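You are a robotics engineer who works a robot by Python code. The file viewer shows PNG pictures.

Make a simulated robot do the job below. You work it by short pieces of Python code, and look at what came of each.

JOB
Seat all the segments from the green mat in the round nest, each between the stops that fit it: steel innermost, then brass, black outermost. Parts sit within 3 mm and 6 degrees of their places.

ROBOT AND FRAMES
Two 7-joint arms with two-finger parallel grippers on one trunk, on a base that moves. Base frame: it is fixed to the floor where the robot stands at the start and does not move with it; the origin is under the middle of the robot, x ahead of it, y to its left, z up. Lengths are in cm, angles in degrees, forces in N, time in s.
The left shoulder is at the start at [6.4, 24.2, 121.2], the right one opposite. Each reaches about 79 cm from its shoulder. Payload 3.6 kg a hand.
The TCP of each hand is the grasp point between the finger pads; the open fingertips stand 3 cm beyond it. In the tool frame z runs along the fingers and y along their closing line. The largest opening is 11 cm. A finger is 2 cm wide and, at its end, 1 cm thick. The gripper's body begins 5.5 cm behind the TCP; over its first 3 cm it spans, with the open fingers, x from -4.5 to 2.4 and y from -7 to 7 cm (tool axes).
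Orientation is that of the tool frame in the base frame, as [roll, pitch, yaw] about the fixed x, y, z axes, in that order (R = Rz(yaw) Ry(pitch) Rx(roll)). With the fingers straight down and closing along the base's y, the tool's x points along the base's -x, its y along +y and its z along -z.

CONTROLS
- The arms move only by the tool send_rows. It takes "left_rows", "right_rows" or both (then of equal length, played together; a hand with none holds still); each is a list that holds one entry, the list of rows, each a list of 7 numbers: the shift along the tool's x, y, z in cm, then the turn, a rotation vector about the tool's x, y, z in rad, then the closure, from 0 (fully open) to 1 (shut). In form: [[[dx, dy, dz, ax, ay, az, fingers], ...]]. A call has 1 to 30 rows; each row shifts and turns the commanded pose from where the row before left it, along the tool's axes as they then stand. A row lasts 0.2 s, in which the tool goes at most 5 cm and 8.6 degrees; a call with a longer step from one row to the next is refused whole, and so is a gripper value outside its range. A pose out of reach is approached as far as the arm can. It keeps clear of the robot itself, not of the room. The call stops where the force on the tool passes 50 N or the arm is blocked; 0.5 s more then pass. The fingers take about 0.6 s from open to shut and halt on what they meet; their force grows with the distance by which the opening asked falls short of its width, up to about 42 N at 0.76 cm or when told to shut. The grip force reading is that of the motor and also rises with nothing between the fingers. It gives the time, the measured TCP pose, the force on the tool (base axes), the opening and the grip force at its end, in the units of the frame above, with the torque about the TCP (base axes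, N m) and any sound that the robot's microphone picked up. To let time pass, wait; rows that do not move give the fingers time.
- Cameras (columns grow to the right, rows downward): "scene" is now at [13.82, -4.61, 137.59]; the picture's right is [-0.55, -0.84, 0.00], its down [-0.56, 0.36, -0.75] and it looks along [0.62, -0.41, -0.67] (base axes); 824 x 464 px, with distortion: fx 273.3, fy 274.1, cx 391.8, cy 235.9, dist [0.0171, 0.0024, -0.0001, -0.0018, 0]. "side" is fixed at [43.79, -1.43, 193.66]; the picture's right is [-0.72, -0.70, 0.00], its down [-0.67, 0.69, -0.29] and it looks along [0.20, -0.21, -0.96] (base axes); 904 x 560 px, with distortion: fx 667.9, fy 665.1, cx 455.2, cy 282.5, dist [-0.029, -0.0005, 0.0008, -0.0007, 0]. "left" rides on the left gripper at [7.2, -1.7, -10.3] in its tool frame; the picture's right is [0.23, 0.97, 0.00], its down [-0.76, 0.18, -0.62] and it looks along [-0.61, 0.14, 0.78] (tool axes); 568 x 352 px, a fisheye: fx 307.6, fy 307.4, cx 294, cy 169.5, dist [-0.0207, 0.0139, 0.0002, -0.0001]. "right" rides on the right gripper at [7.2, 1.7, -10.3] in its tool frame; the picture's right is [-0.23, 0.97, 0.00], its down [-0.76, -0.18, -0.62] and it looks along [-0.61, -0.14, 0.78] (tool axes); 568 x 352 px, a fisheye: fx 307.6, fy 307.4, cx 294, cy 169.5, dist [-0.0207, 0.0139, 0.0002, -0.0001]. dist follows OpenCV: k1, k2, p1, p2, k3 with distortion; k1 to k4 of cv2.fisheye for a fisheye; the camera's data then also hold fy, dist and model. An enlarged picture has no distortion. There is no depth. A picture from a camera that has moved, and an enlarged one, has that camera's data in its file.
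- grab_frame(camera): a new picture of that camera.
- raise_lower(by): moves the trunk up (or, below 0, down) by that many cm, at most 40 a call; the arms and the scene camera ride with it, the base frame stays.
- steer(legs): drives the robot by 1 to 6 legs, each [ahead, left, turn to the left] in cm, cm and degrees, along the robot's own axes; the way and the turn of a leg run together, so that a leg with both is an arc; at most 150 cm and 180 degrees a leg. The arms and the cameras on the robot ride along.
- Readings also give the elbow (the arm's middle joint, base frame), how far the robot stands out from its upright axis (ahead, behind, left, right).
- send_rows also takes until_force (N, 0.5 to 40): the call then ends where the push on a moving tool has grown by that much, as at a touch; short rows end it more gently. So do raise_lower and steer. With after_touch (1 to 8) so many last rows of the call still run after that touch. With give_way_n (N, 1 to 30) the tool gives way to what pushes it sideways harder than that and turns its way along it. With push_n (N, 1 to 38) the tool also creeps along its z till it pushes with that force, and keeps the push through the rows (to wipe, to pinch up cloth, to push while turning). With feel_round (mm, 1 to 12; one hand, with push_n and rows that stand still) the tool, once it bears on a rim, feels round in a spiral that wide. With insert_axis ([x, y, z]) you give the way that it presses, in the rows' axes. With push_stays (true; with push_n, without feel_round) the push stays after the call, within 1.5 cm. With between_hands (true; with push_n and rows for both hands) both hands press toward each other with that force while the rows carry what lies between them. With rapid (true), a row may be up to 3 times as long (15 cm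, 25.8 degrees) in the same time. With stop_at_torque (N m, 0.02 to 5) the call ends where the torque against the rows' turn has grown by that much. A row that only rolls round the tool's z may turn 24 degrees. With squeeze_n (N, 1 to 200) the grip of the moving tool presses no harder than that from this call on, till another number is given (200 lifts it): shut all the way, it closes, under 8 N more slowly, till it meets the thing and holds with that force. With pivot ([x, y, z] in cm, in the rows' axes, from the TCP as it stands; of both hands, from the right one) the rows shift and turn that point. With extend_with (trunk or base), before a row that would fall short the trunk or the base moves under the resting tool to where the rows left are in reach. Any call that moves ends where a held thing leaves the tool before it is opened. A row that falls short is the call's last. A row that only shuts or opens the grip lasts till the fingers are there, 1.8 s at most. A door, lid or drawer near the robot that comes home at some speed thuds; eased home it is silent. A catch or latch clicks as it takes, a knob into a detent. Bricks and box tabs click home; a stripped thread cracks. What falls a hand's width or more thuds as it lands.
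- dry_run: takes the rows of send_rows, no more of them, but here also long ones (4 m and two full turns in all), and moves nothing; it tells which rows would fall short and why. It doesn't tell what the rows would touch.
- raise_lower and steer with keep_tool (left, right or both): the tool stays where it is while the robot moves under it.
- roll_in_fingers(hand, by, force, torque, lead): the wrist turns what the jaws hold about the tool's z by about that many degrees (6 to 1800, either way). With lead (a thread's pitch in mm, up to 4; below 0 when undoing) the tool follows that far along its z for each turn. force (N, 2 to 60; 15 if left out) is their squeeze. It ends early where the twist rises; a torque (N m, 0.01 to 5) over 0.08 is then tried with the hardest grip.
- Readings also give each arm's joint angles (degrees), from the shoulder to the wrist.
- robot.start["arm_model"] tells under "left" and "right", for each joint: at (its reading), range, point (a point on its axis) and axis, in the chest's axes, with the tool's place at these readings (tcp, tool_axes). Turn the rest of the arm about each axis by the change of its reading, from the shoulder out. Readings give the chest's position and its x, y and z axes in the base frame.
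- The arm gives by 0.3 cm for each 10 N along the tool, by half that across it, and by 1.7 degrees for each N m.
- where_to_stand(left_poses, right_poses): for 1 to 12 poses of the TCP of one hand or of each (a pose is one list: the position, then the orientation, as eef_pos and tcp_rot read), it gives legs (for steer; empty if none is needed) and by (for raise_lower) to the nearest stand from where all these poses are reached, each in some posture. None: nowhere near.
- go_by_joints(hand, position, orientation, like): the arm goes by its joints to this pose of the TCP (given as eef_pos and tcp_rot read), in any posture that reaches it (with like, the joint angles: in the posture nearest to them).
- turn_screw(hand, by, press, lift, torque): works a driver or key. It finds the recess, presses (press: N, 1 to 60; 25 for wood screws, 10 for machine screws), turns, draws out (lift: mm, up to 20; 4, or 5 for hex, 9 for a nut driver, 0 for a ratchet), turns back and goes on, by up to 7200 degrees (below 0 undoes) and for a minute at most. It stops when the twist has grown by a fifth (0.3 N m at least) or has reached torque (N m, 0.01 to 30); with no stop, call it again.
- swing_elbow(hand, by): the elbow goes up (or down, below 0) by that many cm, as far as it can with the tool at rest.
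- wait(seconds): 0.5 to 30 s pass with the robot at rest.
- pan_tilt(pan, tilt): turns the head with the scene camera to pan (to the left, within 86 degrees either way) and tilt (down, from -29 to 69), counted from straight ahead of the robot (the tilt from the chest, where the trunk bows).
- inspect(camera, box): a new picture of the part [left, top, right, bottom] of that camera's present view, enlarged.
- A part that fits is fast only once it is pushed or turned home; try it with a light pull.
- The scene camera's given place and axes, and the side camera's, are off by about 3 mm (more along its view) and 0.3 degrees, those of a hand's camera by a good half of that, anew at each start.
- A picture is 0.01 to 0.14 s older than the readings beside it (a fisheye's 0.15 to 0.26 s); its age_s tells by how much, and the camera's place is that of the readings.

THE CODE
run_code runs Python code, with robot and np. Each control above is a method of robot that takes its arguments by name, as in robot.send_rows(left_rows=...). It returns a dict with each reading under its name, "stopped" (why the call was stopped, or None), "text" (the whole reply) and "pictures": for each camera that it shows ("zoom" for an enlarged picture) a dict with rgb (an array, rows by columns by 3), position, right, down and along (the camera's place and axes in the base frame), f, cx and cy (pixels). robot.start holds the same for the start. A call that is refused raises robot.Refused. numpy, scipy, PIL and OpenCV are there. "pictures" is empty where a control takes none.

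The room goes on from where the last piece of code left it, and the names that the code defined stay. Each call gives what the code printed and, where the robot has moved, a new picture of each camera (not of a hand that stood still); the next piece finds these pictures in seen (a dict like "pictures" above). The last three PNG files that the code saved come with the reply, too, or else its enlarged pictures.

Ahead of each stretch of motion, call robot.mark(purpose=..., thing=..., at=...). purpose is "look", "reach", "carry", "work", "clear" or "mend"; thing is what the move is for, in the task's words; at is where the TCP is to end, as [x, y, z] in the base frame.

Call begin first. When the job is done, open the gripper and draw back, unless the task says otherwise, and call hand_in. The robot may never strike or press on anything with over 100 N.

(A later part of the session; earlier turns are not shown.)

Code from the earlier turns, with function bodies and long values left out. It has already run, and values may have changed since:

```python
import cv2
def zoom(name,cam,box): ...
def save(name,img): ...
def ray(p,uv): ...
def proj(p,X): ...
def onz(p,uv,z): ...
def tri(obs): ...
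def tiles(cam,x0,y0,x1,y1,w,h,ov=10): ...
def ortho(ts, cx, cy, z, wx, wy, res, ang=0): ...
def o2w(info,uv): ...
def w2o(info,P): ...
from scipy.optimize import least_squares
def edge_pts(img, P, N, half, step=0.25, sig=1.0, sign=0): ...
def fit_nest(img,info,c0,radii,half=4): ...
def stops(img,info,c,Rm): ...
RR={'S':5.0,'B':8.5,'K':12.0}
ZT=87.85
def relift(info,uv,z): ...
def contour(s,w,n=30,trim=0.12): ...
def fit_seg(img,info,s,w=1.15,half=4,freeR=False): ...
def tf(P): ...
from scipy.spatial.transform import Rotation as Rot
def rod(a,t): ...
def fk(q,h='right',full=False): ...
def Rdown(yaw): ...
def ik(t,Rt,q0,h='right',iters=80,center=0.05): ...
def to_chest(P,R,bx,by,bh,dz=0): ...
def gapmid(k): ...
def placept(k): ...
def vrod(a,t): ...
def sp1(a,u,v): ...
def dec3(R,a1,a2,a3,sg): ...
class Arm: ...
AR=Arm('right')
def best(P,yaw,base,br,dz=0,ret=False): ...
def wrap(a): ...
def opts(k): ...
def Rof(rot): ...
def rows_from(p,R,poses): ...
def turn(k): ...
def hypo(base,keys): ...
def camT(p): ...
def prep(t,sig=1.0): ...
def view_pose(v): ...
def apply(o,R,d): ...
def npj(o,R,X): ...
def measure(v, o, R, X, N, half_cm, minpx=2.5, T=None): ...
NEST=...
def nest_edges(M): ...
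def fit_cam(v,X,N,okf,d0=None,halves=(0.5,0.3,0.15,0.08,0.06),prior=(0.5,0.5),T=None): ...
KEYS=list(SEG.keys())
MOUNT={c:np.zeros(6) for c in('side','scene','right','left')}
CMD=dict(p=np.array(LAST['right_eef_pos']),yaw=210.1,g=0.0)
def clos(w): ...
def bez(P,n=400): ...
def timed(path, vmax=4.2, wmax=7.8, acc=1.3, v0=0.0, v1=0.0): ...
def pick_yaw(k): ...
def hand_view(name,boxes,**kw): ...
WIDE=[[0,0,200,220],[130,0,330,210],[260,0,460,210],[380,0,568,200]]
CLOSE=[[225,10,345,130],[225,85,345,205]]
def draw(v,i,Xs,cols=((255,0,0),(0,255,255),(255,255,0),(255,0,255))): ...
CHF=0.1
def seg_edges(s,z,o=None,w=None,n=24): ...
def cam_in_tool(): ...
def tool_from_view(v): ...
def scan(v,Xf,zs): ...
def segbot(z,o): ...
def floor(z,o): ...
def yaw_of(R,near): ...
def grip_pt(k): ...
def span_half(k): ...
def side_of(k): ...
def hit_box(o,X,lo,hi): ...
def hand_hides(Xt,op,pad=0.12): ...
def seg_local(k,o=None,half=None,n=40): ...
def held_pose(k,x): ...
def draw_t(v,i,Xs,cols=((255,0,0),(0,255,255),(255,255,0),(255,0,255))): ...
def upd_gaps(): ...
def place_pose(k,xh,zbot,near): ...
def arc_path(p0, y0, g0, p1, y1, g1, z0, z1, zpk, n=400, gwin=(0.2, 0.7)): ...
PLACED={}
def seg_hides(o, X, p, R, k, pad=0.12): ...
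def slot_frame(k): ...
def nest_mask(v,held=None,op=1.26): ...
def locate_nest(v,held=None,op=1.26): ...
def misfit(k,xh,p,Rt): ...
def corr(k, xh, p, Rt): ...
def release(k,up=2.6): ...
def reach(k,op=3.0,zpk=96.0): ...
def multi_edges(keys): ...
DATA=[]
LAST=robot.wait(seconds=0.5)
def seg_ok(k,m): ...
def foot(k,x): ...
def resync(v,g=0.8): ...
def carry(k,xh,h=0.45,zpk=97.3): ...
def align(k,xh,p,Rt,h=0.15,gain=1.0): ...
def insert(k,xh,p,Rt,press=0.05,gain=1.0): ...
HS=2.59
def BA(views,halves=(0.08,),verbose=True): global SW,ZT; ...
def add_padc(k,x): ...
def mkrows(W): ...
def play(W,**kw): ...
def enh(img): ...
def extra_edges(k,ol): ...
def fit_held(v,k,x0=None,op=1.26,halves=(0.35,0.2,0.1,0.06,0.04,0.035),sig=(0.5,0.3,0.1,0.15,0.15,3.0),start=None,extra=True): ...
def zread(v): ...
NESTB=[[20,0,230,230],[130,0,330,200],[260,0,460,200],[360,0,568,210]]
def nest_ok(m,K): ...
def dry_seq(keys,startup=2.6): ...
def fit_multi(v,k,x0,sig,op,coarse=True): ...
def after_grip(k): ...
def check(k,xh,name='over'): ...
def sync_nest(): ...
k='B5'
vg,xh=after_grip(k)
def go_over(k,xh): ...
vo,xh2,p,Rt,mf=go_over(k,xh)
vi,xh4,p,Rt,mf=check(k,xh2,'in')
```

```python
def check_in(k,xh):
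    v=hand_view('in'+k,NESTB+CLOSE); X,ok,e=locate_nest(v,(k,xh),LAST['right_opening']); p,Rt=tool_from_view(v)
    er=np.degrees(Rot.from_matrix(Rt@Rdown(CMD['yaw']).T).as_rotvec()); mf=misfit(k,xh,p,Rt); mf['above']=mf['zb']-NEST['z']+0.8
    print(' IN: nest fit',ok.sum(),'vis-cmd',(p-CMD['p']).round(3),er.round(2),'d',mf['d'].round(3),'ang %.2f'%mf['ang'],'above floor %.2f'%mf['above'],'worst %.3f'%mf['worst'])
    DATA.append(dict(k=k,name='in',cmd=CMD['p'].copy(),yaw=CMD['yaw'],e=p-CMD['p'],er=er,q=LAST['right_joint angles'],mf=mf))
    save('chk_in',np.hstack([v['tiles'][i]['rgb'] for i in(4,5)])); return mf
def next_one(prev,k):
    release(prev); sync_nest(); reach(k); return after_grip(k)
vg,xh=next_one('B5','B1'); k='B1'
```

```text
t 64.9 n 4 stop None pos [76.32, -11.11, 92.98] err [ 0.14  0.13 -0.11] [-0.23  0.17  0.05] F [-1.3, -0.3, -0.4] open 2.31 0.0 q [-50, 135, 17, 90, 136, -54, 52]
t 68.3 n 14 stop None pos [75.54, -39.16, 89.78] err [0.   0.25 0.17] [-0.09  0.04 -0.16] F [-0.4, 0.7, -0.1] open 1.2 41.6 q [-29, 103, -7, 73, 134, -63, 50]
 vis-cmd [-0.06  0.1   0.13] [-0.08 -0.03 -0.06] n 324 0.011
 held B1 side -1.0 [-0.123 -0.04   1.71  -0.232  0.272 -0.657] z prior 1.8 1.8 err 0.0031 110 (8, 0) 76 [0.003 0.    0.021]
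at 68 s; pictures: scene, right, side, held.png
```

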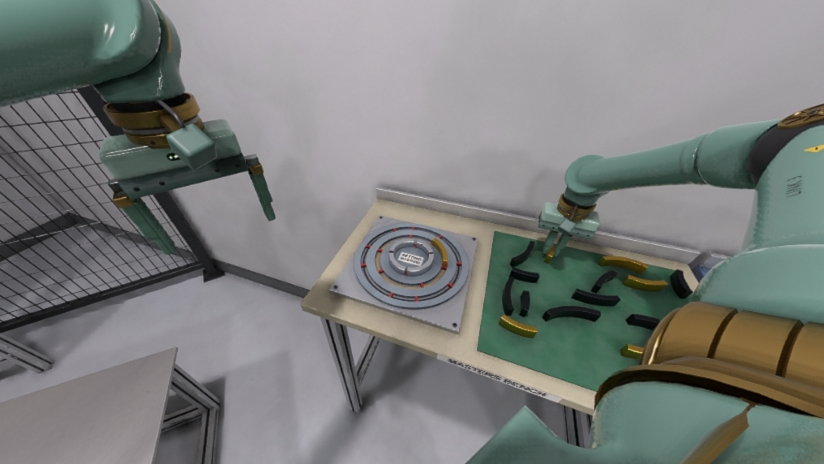

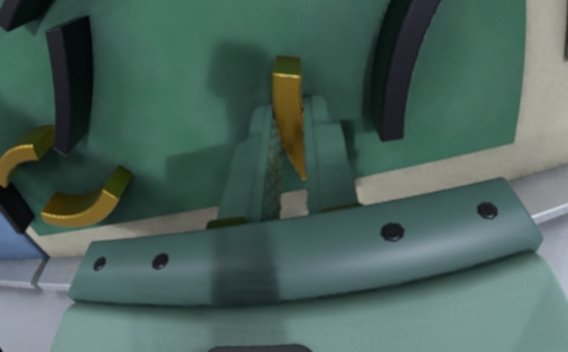

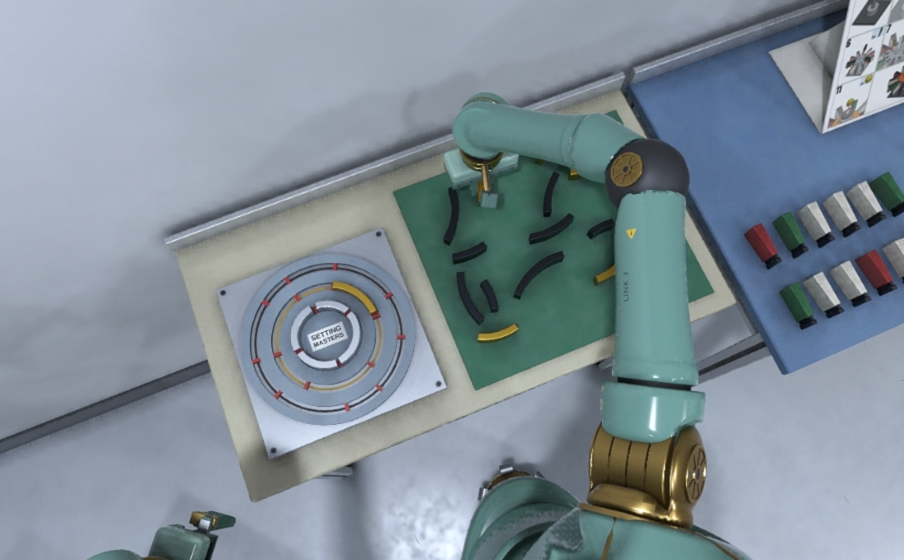

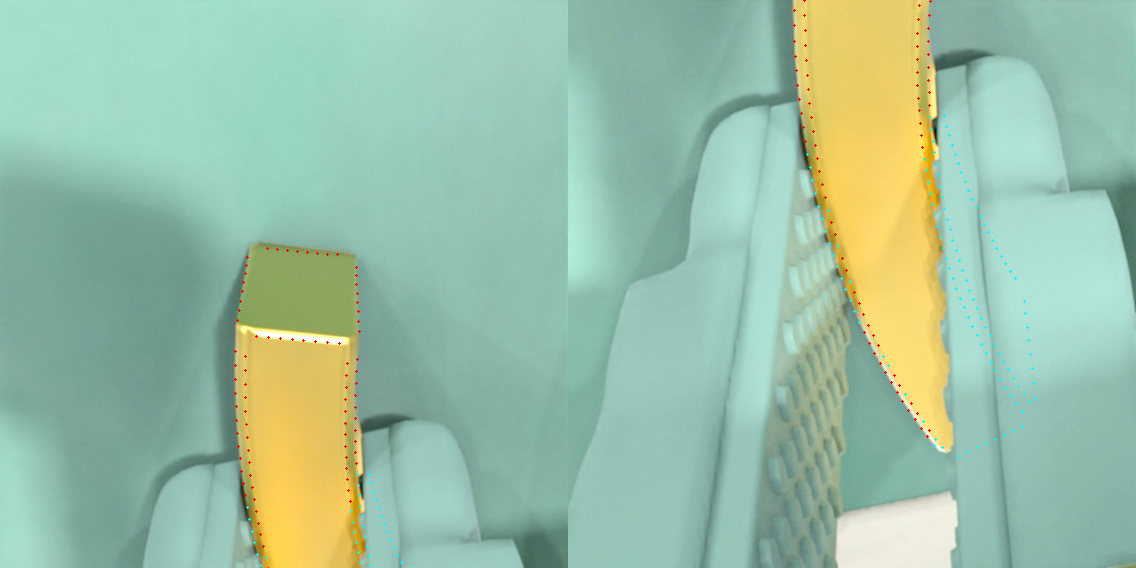

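```python
def measure(v,o,R,X,N,half_cm,minpx=2.5,T=None,sign=None):
    if T is None: T=np.cross(N,[0,0,1.])
    x,dep=npj(o,R,X); xt,_=npj(o,R,X+0.01*T); xn,_=npj(o,R,X+0.01*N)
    t=xt-x; t/=np.linalg.norm(t,axis=1,keepdims=True); n=np.stack([t[:,1],-t[:,0]],1); n*=np.sign(((xn-x)*n).sum(1))[:,None]
    sc=np.full((len(v['tiles']),len(X)),-1.)
    for i,tl in enumerate(v['tiles']):
        u=x*tl['f']+[tl['cx'],tl['cy']]; h,w=tl['rgb'].shape[:2]
        m=np.minimum(np.minimum(u[:,0],w-1-u[:,0]),np.minimum(u[:,1],h-1-u[:,1]))
        sc[i]=np.where((m>10)&(dep>1),tl['f']*(1+np.minimum(m,60)/300),-1)
    bi=sc.argmax(0); ok=sc.max(0)>0
    xm=x.copy(); S=np.zeros(len(X)); Cin=np.zeros((len(X),3)); Cout=Cin.copy(); F=np.ones(len(X))
    for i,tl in enumerate(v['tiles']):
        id_=np.where(ok&(bi==i))[0]
        if not len(id_): continue
        g=prep(tl); f=tl['f']; u=x[id_]*f+[tl['cx'],tl['cy']]
        hp=np.maximum(half_cm*f/dep[id_],minpx); H=hp.max()+5; s=np.arange(-H,H+.01,0.5)
        Q=(u[:,None]+s[None,:,None]*n[id_][:,None]).astype(np.float32); tt=t[id_][:,None].astype(np.float32)
        val=sum(cv2.remap(g,(Q+k*tt)[...,0],(Q+k*tt)[...,1],cv2.INTER_LINEAR,borderMode=cv2.BORDER_REPLICATE) for k in(-1.5,0,1.5))/3
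        gr=np.gradient(val,0.5,axis=1); m=np.linalg.norm(gr,axis=2)
        pk=np.zeros_like(m,bool); pk[:,1:-1]=(m[:,1:-1]>=m[:,:-2])&(m[:,1:-1]>=m[:,2:])
        if sign is not None: pk&=(gr.sum(2)*sign[id_][:,None])>=0
        w=np.where(pk&(np.abs(s)[None]<=hp[:,None]),np.minimum(m,12+0.1*m)*np.exp(-0.5*(s[None]/hp[:,None])**2*2),0)
        k=np.clip(w.argmax(1),8,len(s)-9); j=np.arange(len(id_)); a,b,c=m[j,k-1],m[j,k],m[j,k+1]
        off=np.clip(0.5*(a-c)/np.minimum(a-2*b+c,-1e-6),-1,1)
        xm[id_]=x[id_]+n[id_]*((s[k]+off*0.5)/f)[:,None]; S[id_]=np.where(w.max(1)>0,b,0); Cin[id_]=val[j,k-7]; Cout[id_]=val[j,k+7]; F[id_]=f
    return dict(x=xm,n=n,S=S,Cin=Cin,Cout=Cout,F=F,dep=dep)
def fit_held(v,k,x0=None,op=1.26,halves=(0.35,0.2,0.1,0.06,0.04,0.035),sig=(0.5,0.3,0.1,0.15,0.15,3.0),start=None,extra=True):
    oc,Rc=cam_in_tool(); R_=RR[k[0]]; sig=np.array(sig)
    xp=np.array(x0,float)[:6]; x=xp.copy() if start is None else np.array(start,float)
    s=dict(R=R_,m=np.zeros(2),phi=0.,half=span_half(k))
    for h in halves:
        p,R=held_pose(k,x); ol=R.T@(oc-p); Xl,Nl=seg_edges(s,0.,ol,w=1.2,n=40); fine=h<0.08
        if fine:
            Xu,Nu=seg_edges(s,CHF,None,w=1.2-2*CHF,n=40); Xl=np.r_[Xl,Xu[:80]]; Nl=np.r_[Nl,Nu[:80]]
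        Tl=np.cross(Nl,[0,0,1.]); nb=len(Xl)
        if extra and h<0.15:
            a,b,c=extra_edges(k,ol); Xl=np.r_[Xl,a]; Nl=np.r_[Nl,b]; Tl=np.r_[Tl,c]
        i=np.arange(len(Xl)); isend=(i>=80)&(i<96); d=ol-Xl; face=isend&((d*Nl).sum(1)>0.04*d[:,2])
        Xt=Xl@R.T+p; m=measure(v,oc,Rc,Xt,Nl@R.T,h,T=Tl@R.T,sign=np.where(face,-1.,0.))
        ok=np.where((i<nb)&~face,seg_ok(k,m),m['S']>1.2)&~hand_hides(Xt,op,pad=0.03)
        if fine:
            q,dep=npj(oc,Rc,Xt); dist=lambda a,b:np.abs(((q[a]-m['x'][b])*m['n'][b]).sum(1)); lo=np.arange(80); up=lo+96
            ok[lo]=(ok[lo]|((m['S'][lo]>4)&~hand_hides(Xt[lo],op,pad=0.08)))&(dist(lo,lo)<=dist(up,lo)); ok[up]&=dist(up,up)<dist(lo,up)
        w=np.where(isend,1.3,np.where((i>=96)&(i<nb),0.6,1.0))[ok]; s0=max(0.012,h/4)
        def f(x):
            p,R=held_pose(k,x); q,dep=npj(oc,Rc,Xl[ok]@R.T+p)
            return np.r_[((q-m['x'][ok])*m['n'][ok]).sum(1)*dep*w/s0,(x-xp)/sig]
        def rho(z):
            r=np.stack([np.log1p(z),1/(1+z),-1/(1+z)**2]) if h<0.15 else np.stack([2*(np.sqrt(1+z)-1),(1+z)**-0.5,-0.5*(1+z)**-1.5])
            r[0,-6:]=z[-6:]; r[1,-6:]=1; r[2,-6:]=0; return r
        sol=least_squares(f,x,loss=rho,x_scale=np.minimum(sig,0.1)); x=sol.x
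    return x,dict(X=Xt,ok=ok,err=np.median(np.abs(sol.fun[:-6]))*s0,nend=(int(ok[80:88].sum()),int(ok[88:96].sum())),n=int(ok.sum()),res=sol.fun[:-6]*s0/w)
def corners(k,x):
    p,R=held_pose(k,x); Rr=RR[k[0]]; hf=span_half(k); out=[]
    for e in(1,-1):
        u=np.array([np.cos(e*hf),np.sin(e*hf),0])
        for dr,z in((0.5,0),(-0.5,0),(0.6,-0.1),(-0.6,-0.1),(0.6,-HS+0.1),(-0.6,-HS+0.1)): out.append((Rr+dr)*u+[-Rr,0,z])
    return np.array(out)@R.T+p
xh,ih=fit_multi(vg,k,[0,-0.02,1.8,0,0,0],(0.4,0.1,0.05,0.15,0.15,3),1.2); print(xh.round(3),ih['err'],ih['n'],ih['nend'],ih['score'],ih['spread'])
save('held',np.hstack([enh(draw_t(vg,i,[ih['X'][ih['ok']],ih['X'][~ih['ok']],corners(k,xh)],cols=((255,0,0),(0,255,255),(0,0,255)))) for i in(6,5)]))
```

```text
[-0.08  -0.048  1.754 -0.159 -0.046 -0.214] 0.0035907059549857468 116 (8, 0) 79 [0.002 0.001 0.014]
at 68 s; pictures: held.png
```

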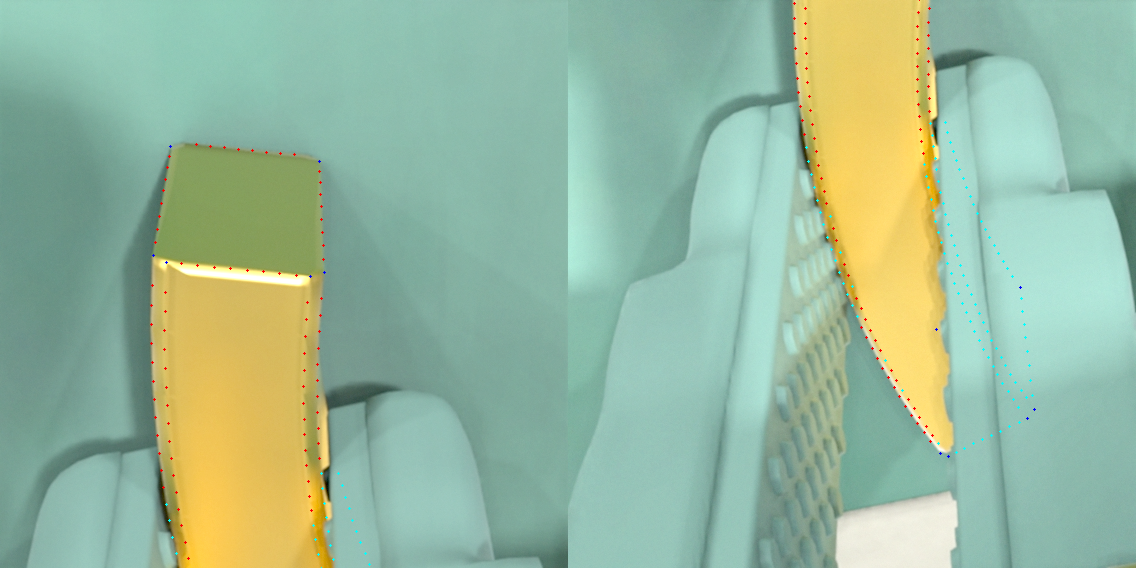

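```python
def place(k,xh,press=0.13,gain=0.85):
    vo,xh2,p,Rt,mf=go_over(k,xh); ih=mf['ih']
    sound=mf['nn']>170 and ih['score']>40 and ih['spread'][0]<0.04 and ih['spread'][2]<0.5 and abs(xh2-xh)[:2].max()<0.07 and mf['worst']<0.33 and mf['above']>1.05
    if not sound: print('NOT inserted'); return xh2,p,Rt,None
    r=insert(k,xh2,p,Rt,press=press,gain=gain); mi=check_in(k,xh2); return xh2,p,Rt,mi
xh2,p,Rt,mi=place(k,xh)
```

```text
t 73.2 n 20 stop None pos [82.47, -7.12, 92.08] err [ 0.08 -0.15  0.03] [-0.04  0.13 -0.06] F [-0.5, 0.1, -1.8] open 1.2 41.8 q [-66, 139, 35, 67, 142, -68, -4]
 nest fit 289 0.0037 vis-cmd [ 0.095 -0.026  0.105] [-0.1   0.1   0.04] vis-read [0.01 0.13 0.08]
 held change [ 0.009  0.006  0.001 -0.071  0.021 -0.199] 0.0023 100 (8, 0) 81 [0.    0.    0.021]
 misfit d [0.076 0.003] ang 0.23 tilt [0.27 0.11] above floor 1.45 worst 0.082
correct [-0.069  0.032] -0.23 drop 1.45
t 74.9 n 8 stop None pos [82.34, -6.92, 90.83] err [0.01 0.02 0.36] [-0.18 -0.13  0.14] F [0.5, -1.0, 3.6] open 1.2 42.3 q [-67, 142, 29, 66, 146, -62, -9]
 mean F [-0.09, -1.06, 3.09]
 IN: nest fit 255 vis-cmd [-0.027 -0.004  0.279] [-0.11 -0.06  0.16] d [-0.096 -0.031] ang 0.16 above floor 0.04 worst 0.109
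at 75 s; pictures: scene, right, side, chk_over.png, chk_in.png
```

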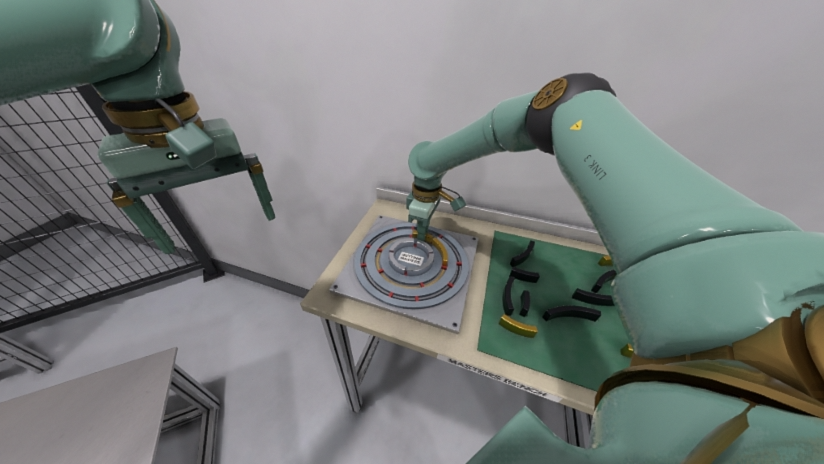

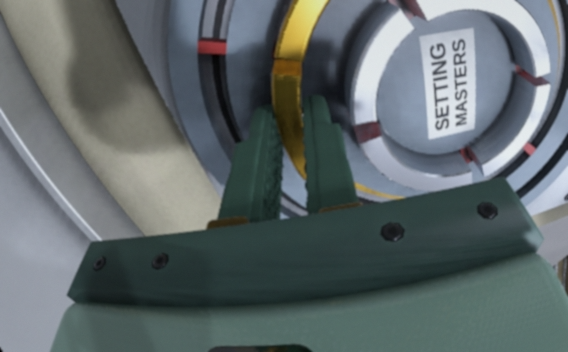

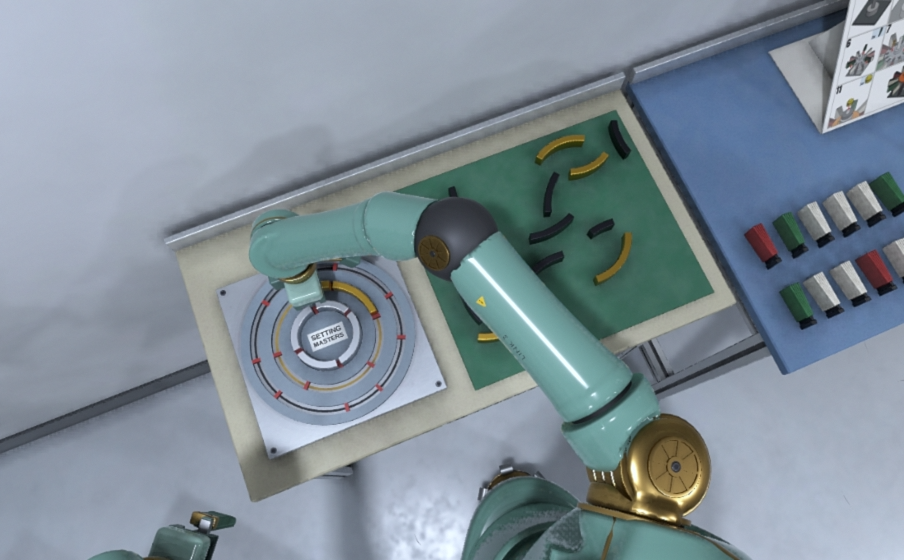

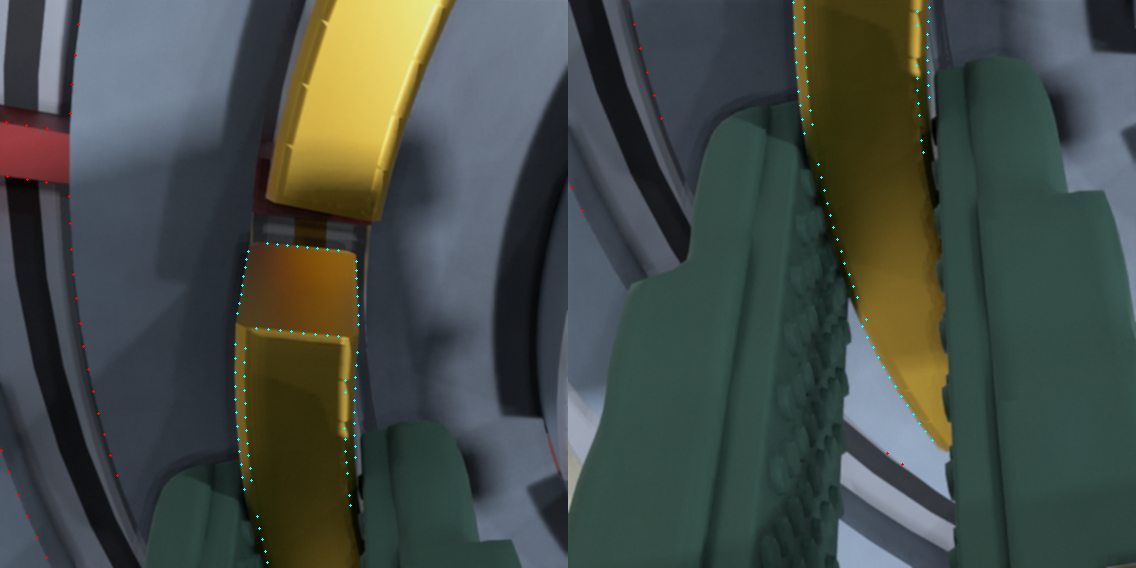

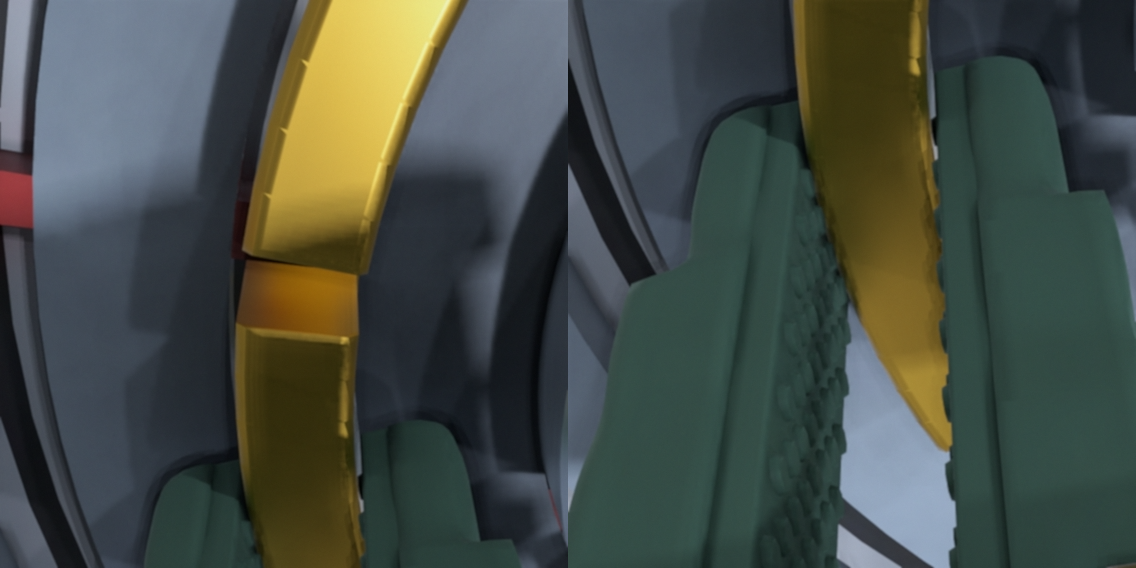

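```python
for ks in (['B2'],['B3'],['B4'],['B6'],['B3','B2','B4'],['B3','B4','B2'],['B4','B3','B2'],['B2','B3','B4'],['B4','B2','B6'],['B3','B4','B6']): print(ks,dry_seq(ks)[:150])
print(LAST['right_elbow'])
def elbow_opts(P,yaw):
    Rc=np.array(LAST['chest axes']).T; pc=np.array(LAST['chest position'])
    Q,E=AR.sols(Rc.T@(np.array(P)-pc),Rc.T@Rdown(yaw),n=72); Ew=E@Rc.T+pc; mg=AR.margin(Q).min(1); s=(Q[:,5]<0)&(mg>0)
    for q,e,m in sorted(zip(Q[s].tolist(),Ew[s].tolist(),mg[s]),key=lambda t:t[1][2])[::2]: print(np.round(q),np.round(e),round(m))
for kk in('B3','B2'): print(kk); elbow_opts(grip_pt(kk),pick_yaw(kk))
```

```text
['B2'] right hand would fall short: row 7, 8, 9 (row 7: joint 1, 2 at its end (1 is at the shoulder); short by 1.8 cm and 1.0 degrees; another posture of the
['B3'] every row is in reach
['B4'] every row is in reach
['B6'] right hand would fall short: row 8, 9 (row 8: joint 1, 2 at its end (1 is at the shoulder); short by 3.8 cm and 0.0 degrees; another posture of the ar
['B3', 'B2', 'B4'] every row is in reach
['B3', 'B4', 'B2'] every row is in reach
['B4', 'B3', 'B2'] every row is in reach
['B2', 'B3', 'B4'] right hand would fall short: row 7, 8, 9 (row 7: joint 1, 2 at its end (1 is at the shoulder); short by 1.8 cm and 1.0 degrees; another posture of the
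['B4', 'B2', 'B6'] every row is in reach
['B3', 'B4', 'B6'] right hand would fall short: row 24, 25 (row 24: joint 1, 2 at its end (1 is at the shoulder); short by 3.4 cm and 0.0 degrees; another posture of the
[61.67, -19.42, 125.79]
B3
[  17.   43.   76.   68.   58. -146.  -64.] [ 46. -35. 101.] 18
[  21.   42.   77.   68.   53. -146.  -68.] [ 47. -34. 101.] 18
[  24.   42.   79.   68.   47. -145.  -71.] [ 48. -33. 101.] 19
[  28.   41.   81.   68.   41. -143.  -76.] [ 49. -32. 101.] 21
[  32.   41.   83.   68.   34. -142.  -80.] [ 50. -32. 102.] 22
[  35.   41.   85.   68.   27. -139.  -84.] [ 51. -31. 102.] 25
[  39.   40.   87.   68.   21. -137.  -89.] [ 52. -30. 103.] 27
[  42.   40.   89.   68.   14. -134.  -94.] [ 53. -30. 103.] 30
[ 168.  129. -117.   68.   87. -131.  -53.] [ 40. -41. 104.] 2
[ -16.   52.   62.   68.   90. -128.  -52.] [ 39. -42. 105.] 36
[  49.   40.   93.   68.    0. -127. -102.] [ 55. -29. 105.] 37
[ 161.  127. -119.   68.   92. -124.  -53.] [ 39. -43. 106.] 9
[ -23.   54.   60.   68.   95. -121.  -53.] [ 38. -43. 107.] 43
[  56.   41.   97.   68.  -13. -120. -110.] [ 56. -28. 107.] 44
[ 153.  124. -121.   68.   97. -117.  -53.] [ 38. -44. 108.] 17
[ -32.   57.   58.   68.   99. -114.  -54.] [ 38. -45. 109.] 34
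[  63.   42.  100.   68.  -25. -113. -117.] [ 57. -28. 109.] 47
[ 144.  121. -123.   68.  101. -110.  -54.] [ 37. -45. 110.] 24
[ -40.   60.   57.   68.  103. -106.  -55.] [ 37. -45. 111.] 26
[  70.   43.  104.   68.  -37. -106. -123.] [ 58. -28. 111.] 43
[ 135.  118. -123.   68.  106. -102.  -56.] [ 37. -46. 112.] 24
[-50.  63.  57.  68. 108. -98. -57.] [ 37. -46. 113.] 16
[  77.   44.  108.   68.  -48.  -98. -129.] [ 59. -28. 113.] 39
[ 125.  115. -123.   68.  110.  -95.  -58.] [ 37. -46. 114.] 24
[-60.  66.  58.  68. 113. -91. -59.] [ 38. -47. 116.] 6
[  85.   46.  111.   68.  -59.  -90. -132.] [ 59. -28. 116.] 36
[  88.   47.  112.   68.  -65.  -87. -134.] [ 59. -29. 117.] 35
[  92.   48.  114.   68.  -71.  -83. -135.] [ 59. -29. 118.] 33
[  96.   49.  115.   68.  -76.  -79. -136.] [ 59. -29. 119.] 32
[  99.   50.  117.   68.  -82.  -76. -137.] [ 59. -30. 121.] 30
[ 103.   52.  118.   68.  -87.  -72. -137.] [ 59. -30. 122.] 29
[ 107.   53.  119.   68.  -93.  -69. -137.] [ 59. -31. 123.] 28
[ 111.   54.  120.   68.  -99.  -66. -137.] [ 58. -32. 124.] 27
[ 115.   56.  121.   68. -105.  -63. -136.] [ 58. -33. 124.] 26
[ 48. 105. -92.  68. 143. -60. -78.] [ 43. -45. 125.] 21
[ -61.  123.  -58.   68. -111.  -60. -135.] [ 57. -33. 125.] 5
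[ 123.   58.  123.   68. -118.  -57. -133.] [ 56. -34. 126.] 24
[ 28. 106. -81.  68. 153. -55. -85.] [ 45. -44. 127.] 11
[ -52.  120.  -57.   68. -124.  -55. -131.] [ 56. -35. 127.] 14
[ 132.   61.  123.   68. -131.  -53. -129.] [ 55. -36. 127.] 24
[ 137.   63.  123.   68. -138.  -51. -126.] [ 54. -37. 128.] 24
[ 142.   64.  123.   68. -146.  -49. -122.] [ 53. -37. 128.] 18
[ 148.   66.  122.   68. -153.  -48. -118.] [ 52. -38. 128.] 11
[ 153.   67.  121.   68. -161.  -48. -114.] [ 51. -39. 128.] 3
B2
[  29.   52.   62.   46.   46. -127.  -68.] [ 50. -36. 106.] 37
[  26.   53.   60.   46.   50. -126.  -67.] [ 50. -36. 106.] 38
[  24.   54.   57.   46.   55. -126.  -65.] [ 49. -37. 106.] 38
[  21.   55.   55.   46.   60. -125.  -63.] [ 49. -37. 106.] 39
[  18.   56.   52.   46.   64. -124.  -62.] [ 48. -38. 106.] 40
[  16.   57.   50.   46.   68. -123.  -61.] [ 48. -38. 107.] 41
[  13.   59.   48.   46.   72. -122.  -60.] [ 48. -39. 107.] 42
[  10.   60.   45.   46.   76. -120.  -59.] [ 47. -40. 107.] 44
[   8.   61.   43.   46.   80. -118.  -58.] [ 47. -40. 108.] 44
[   5.   63.   41.   46.   83. -116.  -58.] [ 47. -41. 108.] 44
[   2.   64.   38.   46.   87. -114.  -58.] [ 46. -41. 109.] 44
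[  -0.   66.   36.   46.   90. -111.  -58.] [ 46. -41. 110.] 44
[  -3.   67.   34.   46.   93. -109.  -58.] [ 46. -42. 110.] 44
[  -6.   69.   32.   46.   97. -107.  -58.] [ 46. -42. 111.] 44
[  -9.   70.   30.   46.  100. -104.  -58.] [ 46. -43. 112.] 44
[ -11.   72.   28.   46.  103. -101.  -59.] [ 46. -43. 112.] 44
[-14.  74.  26.  46. 107. -99. -59.] [ 46. -43. 113.] 44
[-17.  75.  24.  46. 110. -96. -60.] [ 46. -43. 114.] 44
[-21.  77.  23.  46. 114. -94. -61.] [ 46. -43. 115.] 44
[-24.  79.  22.  46. 117. -91. -62.] [ 46. -43. 115.] 42
[-28.  81.  21.  46. 121. -88. -63.] [ 46. -43. 116.] 38
[-32.  82.  20.  46. 124. -86. -64.] [ 46. -43. 117.] 34
[-38.  84.  22.  46. 128. -83. -66.] [ 47. -43. 118.] 28
[-47.  86.  25.  46. 132. -81. -67.] [ 47. -43. 118.] 19
[-64.  87.  38.  46. 136. -78. -69.] [ 47. -43. 119.] 2
[  98.   55.  126.   46.  -96.  -77. -114.] [ 58. -32. 120.] 21
[ 100.   57.  128.   46. -101.  -75. -113.] [ 58. -33. 120.] 19
[ 103.   58.  131.   46. -107.  -73. -113.] [ 57. -33. 121.] 16
[ 106.   59.  133.   46. -113.  -71. -112.] [ 57. -34. 121.] 14
[ 108.   60.  135.   46. -119.  -69. -111.] [ 57. -34. 122.] 12
[ 111.   62.  138.   46. -125.  -67. -109.] [ 56. -35. 122.] 9
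[ 114.   63.  140.   46. -131.  -66. -108.] [ 56. -35. 123.] 7
[ -64.  115.  -38.   46. -138.  -65. -106.] [ 55. -36. 123.] 2
[ -61.  114.  -36.   46. -144.  -64. -104.] [ 55. -36. 123.] 5
[ -58.  112.  -34.   46. -150.  -63. -102.] [ 55. -37. 123.] 8
[ -53.  109.  -29.   46. -162.  -63.  -97.] [ 53. -38. 123.] 2
at 75 s; pictures: scene, side
```

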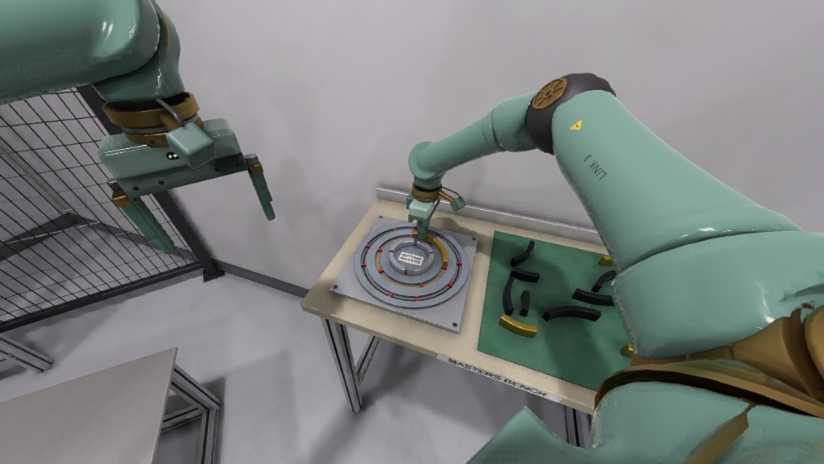

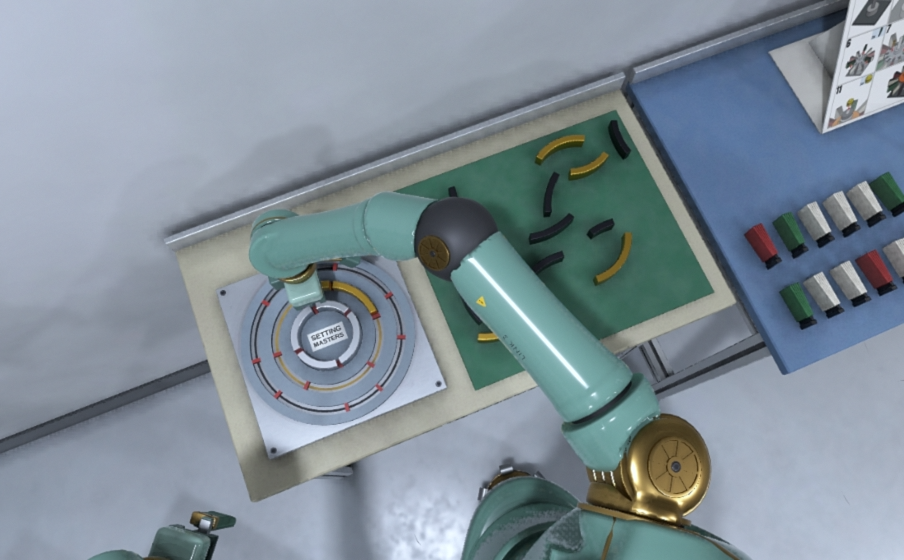

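```python
OFF=np.array([0,0.08,0.05])
vg,xh=next_one('B1','B4'); k='B4'
```

```text
t 76.7 n 4 stop None pos [82.2, -6.93, 93.09] err [-0.13  0.01  0.02] [-0.13 -0.04  0.04] F [-0.5, 0.2, 0.2] open 2.34 0.0 q [-64, 140, 33, 68, 143, -67, -4]
t 81.6 n 19 stop None pos [48.82, -45.71, 89.54] err [-0.24  0.44 -0.05] [-0.07 -0.21 -0.29] F [1.7, -0.7, 2.2] open 1.2 41.9 q [47, 128, -103, 117, 109, -34, -82]
 vis-cmd [-0.13  0.31 -0.07] [ 0.26 -0.31  0.01] n 213 0.009
 held B4 side 1.0 [ 0.23   0.033  1.596  0.066 -0.083 -1.743] z prior 1.6 1.58 err 0.0015 121 (0, 8) 114 [0.    0.    0.002]
at 82 s; pictures: scene, right, side, held.png
```

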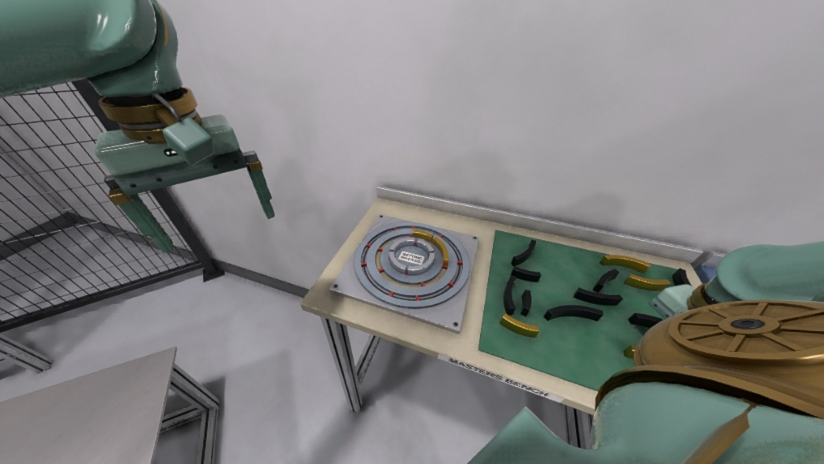

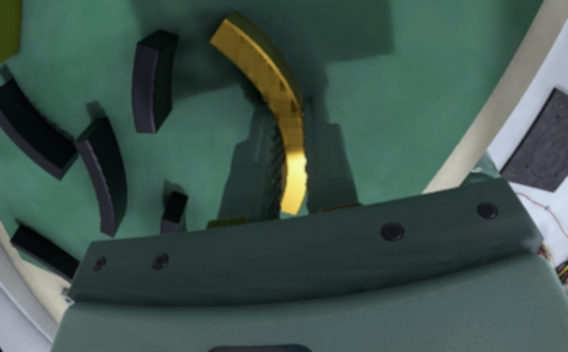

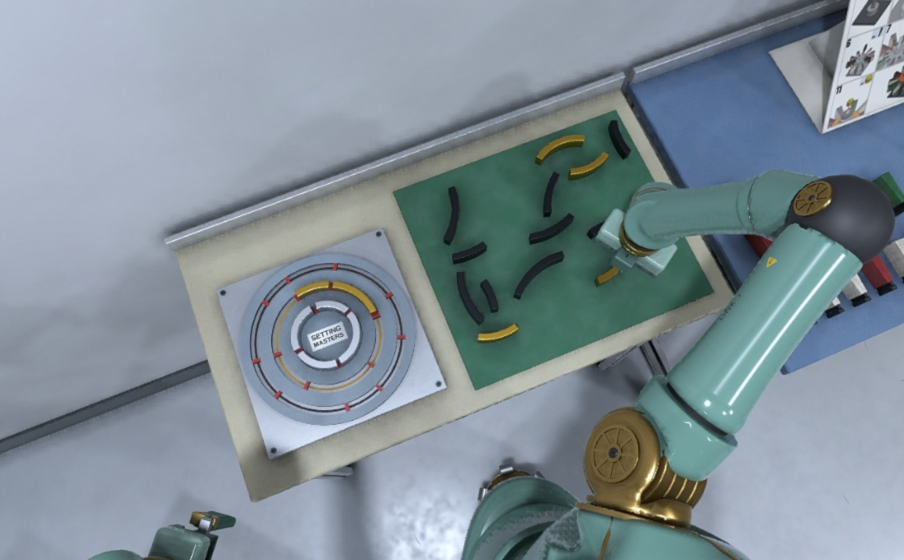

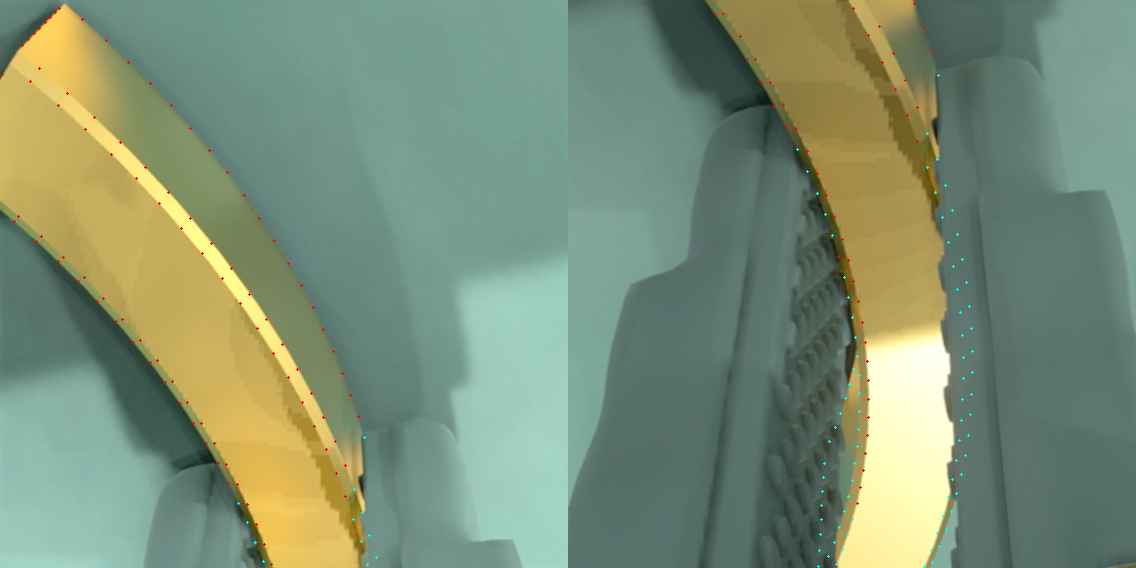

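```python
def xtiles(k):
    b=[[250,35,340,125],[250,150,330,230]]
    if span_half(k)*RR[k[0]]>4.0: b.append([190,0,290,100] if side_of(k)>0 else [250,0,340,90])
    return b
def after_grip(k):
    left=[x for x in KEYS if x!=k and x not in PLACED]
    v=hand_view('grip'+k,WIDE+CLOSE+xtiles(k),segs=left,nest=False); z=zread(v); zs=0.06; zv=None
    if left:
        X,N,okf=multi_edges(left); v['d'],ok,e,m=fit_cam(v,X,N,okf,d0=MOUNT['right'],halves=(0.3,0.2,0.12,0.08),prior=(0.1,0.1))
        p,Rt=tool_from_view(v); print(' vis-cmd',(p-CMD['p']).round(2),np.degrees(Rot.from_matrix(Rt@Rdown(CMD['yaw']).T).as_rotvec()).round(2),'n',ok.sum(),round(e,3))
        zv=p[2]-ZT
        if ok.sum()>150 and abs(zv-z)<0.15: z=(z+zv)/2; zs=0.05
    xh,ih=fit_multi(v,k,[0,side_of(k)*0.15/(RR[k[0]]-0.6),z,0,0,0],(0.4,0.1,zs,0.15,0.15,3),LAST['right_opening'])
    print(' held',k,'side',side_of(k),xh.round(3),'z prior',round(z,2),zv and round(zv,2),'err',round(ih['err'],4),ih['n'],ih['nend'],ih['score'],ih['spread'])
    n=len(v['tiles']); save('held',np.hstack([enh(draw_t(v,i,[ih['X'][ih['ok']],ih['X'][~ih['ok']],corners(k,xh)],cols=((255,0,0),(0,255,255),(0,0,255)))) for i in(8 if n>8 else 6,7)]))
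    return v,xh
def check(k,xh,name='over'):
    v=hand_view(name+k,NESTB+CLOSE+xtiles(k)); op=LAST['right_opening']; X,ok,e=locate_nest(v,(k,xh),op); p,Rt=tool_from_view(v)
    er=np.degrees(Rot.from_matrix(Rt@Rdown(CMD['yaw']).T).as_rotvec())
    print(' nest fit',ok.sum(),round(e,4),'vis-cmd',(p-CMD['p']).round(3),er.round(2),'vis-read',(p-v['read'][0]).round(2))
    x2,ih=fit_multi(v,k,xh,(0.1,0.1,0.01,0.1,0.1,1.0),op,coarse=False); print(' held change',(x2-xh).round(3),round(ih['err'],4),ih['n'],ih['nend'],ih['score'],ih['spread'])
    mf=misfit(k,x2,p,Rt); mf['above']=mf['zb']-NEST['z']+0.8; mf['nn']=ok.sum(); mf['ih']=ih
    print(' misfit d',mf['d'].round(3),'ang %.2f'%mf['ang'],'tilt',mf['tilt'].round(2),'above floor %.2f'%mf['above'],'worst %.3f'%mf['worst'])
    DATA.append(dict(k=k,name=name,cmd=CMD['p'].copy(),yaw=CMD['yaw'],e=p-CMD['p'],er=er,q=LAST['right_joint angles'],mf=mf))
    n=len(v['tiles']); save('chk_'+name,np.hstack([draw(v,i,[X[ok],(ih['X'][ih['ok']])@Rt.T+p]) for i in(8 if n>8 else 4,5)]))
    return v,x2,p,Rt,mf
vg,xh=after_grip(k); xh2,p,Rt,mi=place(k,xh)
```

```text
vis-cmd [-0.13  0.31 -0.07] [ 0.26 -0.31  0.01] n 212 0.01
 held B4 side 1.0 [ 0.226  0.036  1.589  0.097 -0.064 -1.708] z prior 1.6 1.58 err 0.0008 124 (0, 8) 120 [0. 0. 0.]
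t 85.9 n 21 stop None pos [67.67, 1.19, 91.9] err [0.19 0.16 0.01] [ 0.31 -0.06 -0.05] F [0.3, 0.5, -2.8] open 1.2 41.8 q [-59, 142, 35, 103, 119, -56, 34]
 nest fit 392 0.0041 vis-cmd [ 0.129  0.055 -0.03 ] [0.38 0.04 0.15] vis-read [-0.06 -0.1  -0.04]
 held change [ 0.024 -0.013 -0.002 -0.076  0.029 -0.155] 0.001 114 (0, 8) 110 [0.    0.    0.003]
 misfit d [-0.088 -0.109] ang 0.31 tilt [-0.19  0.36] above floor 1.32 worst 0.162
correct [-0.127 -0.058] -0.31 drop 1.32
t 87.7 n 8 stop None pos [67.38, 1.16, 90.58] err [0.   0.18 0.14] [-0.27 -0.08 -0.19] F [1.3, 0.7, 0.2] open 1.2 41.6 q [-61, 143, 34, 102, 117, -55, 34]
 mean F [1.39, -0.66, 0.44]
 IN: nest fit 329 vis-cmd [0.03  0.122 0.128] [-0.09 -0.02 -0.07] d [ 0.087 -0.003] ang -0.17 above floor 0.03 worst 0.087
at 88 s; pictures: scene, right, side, held.png, chk_over.png, chk_in.png
```

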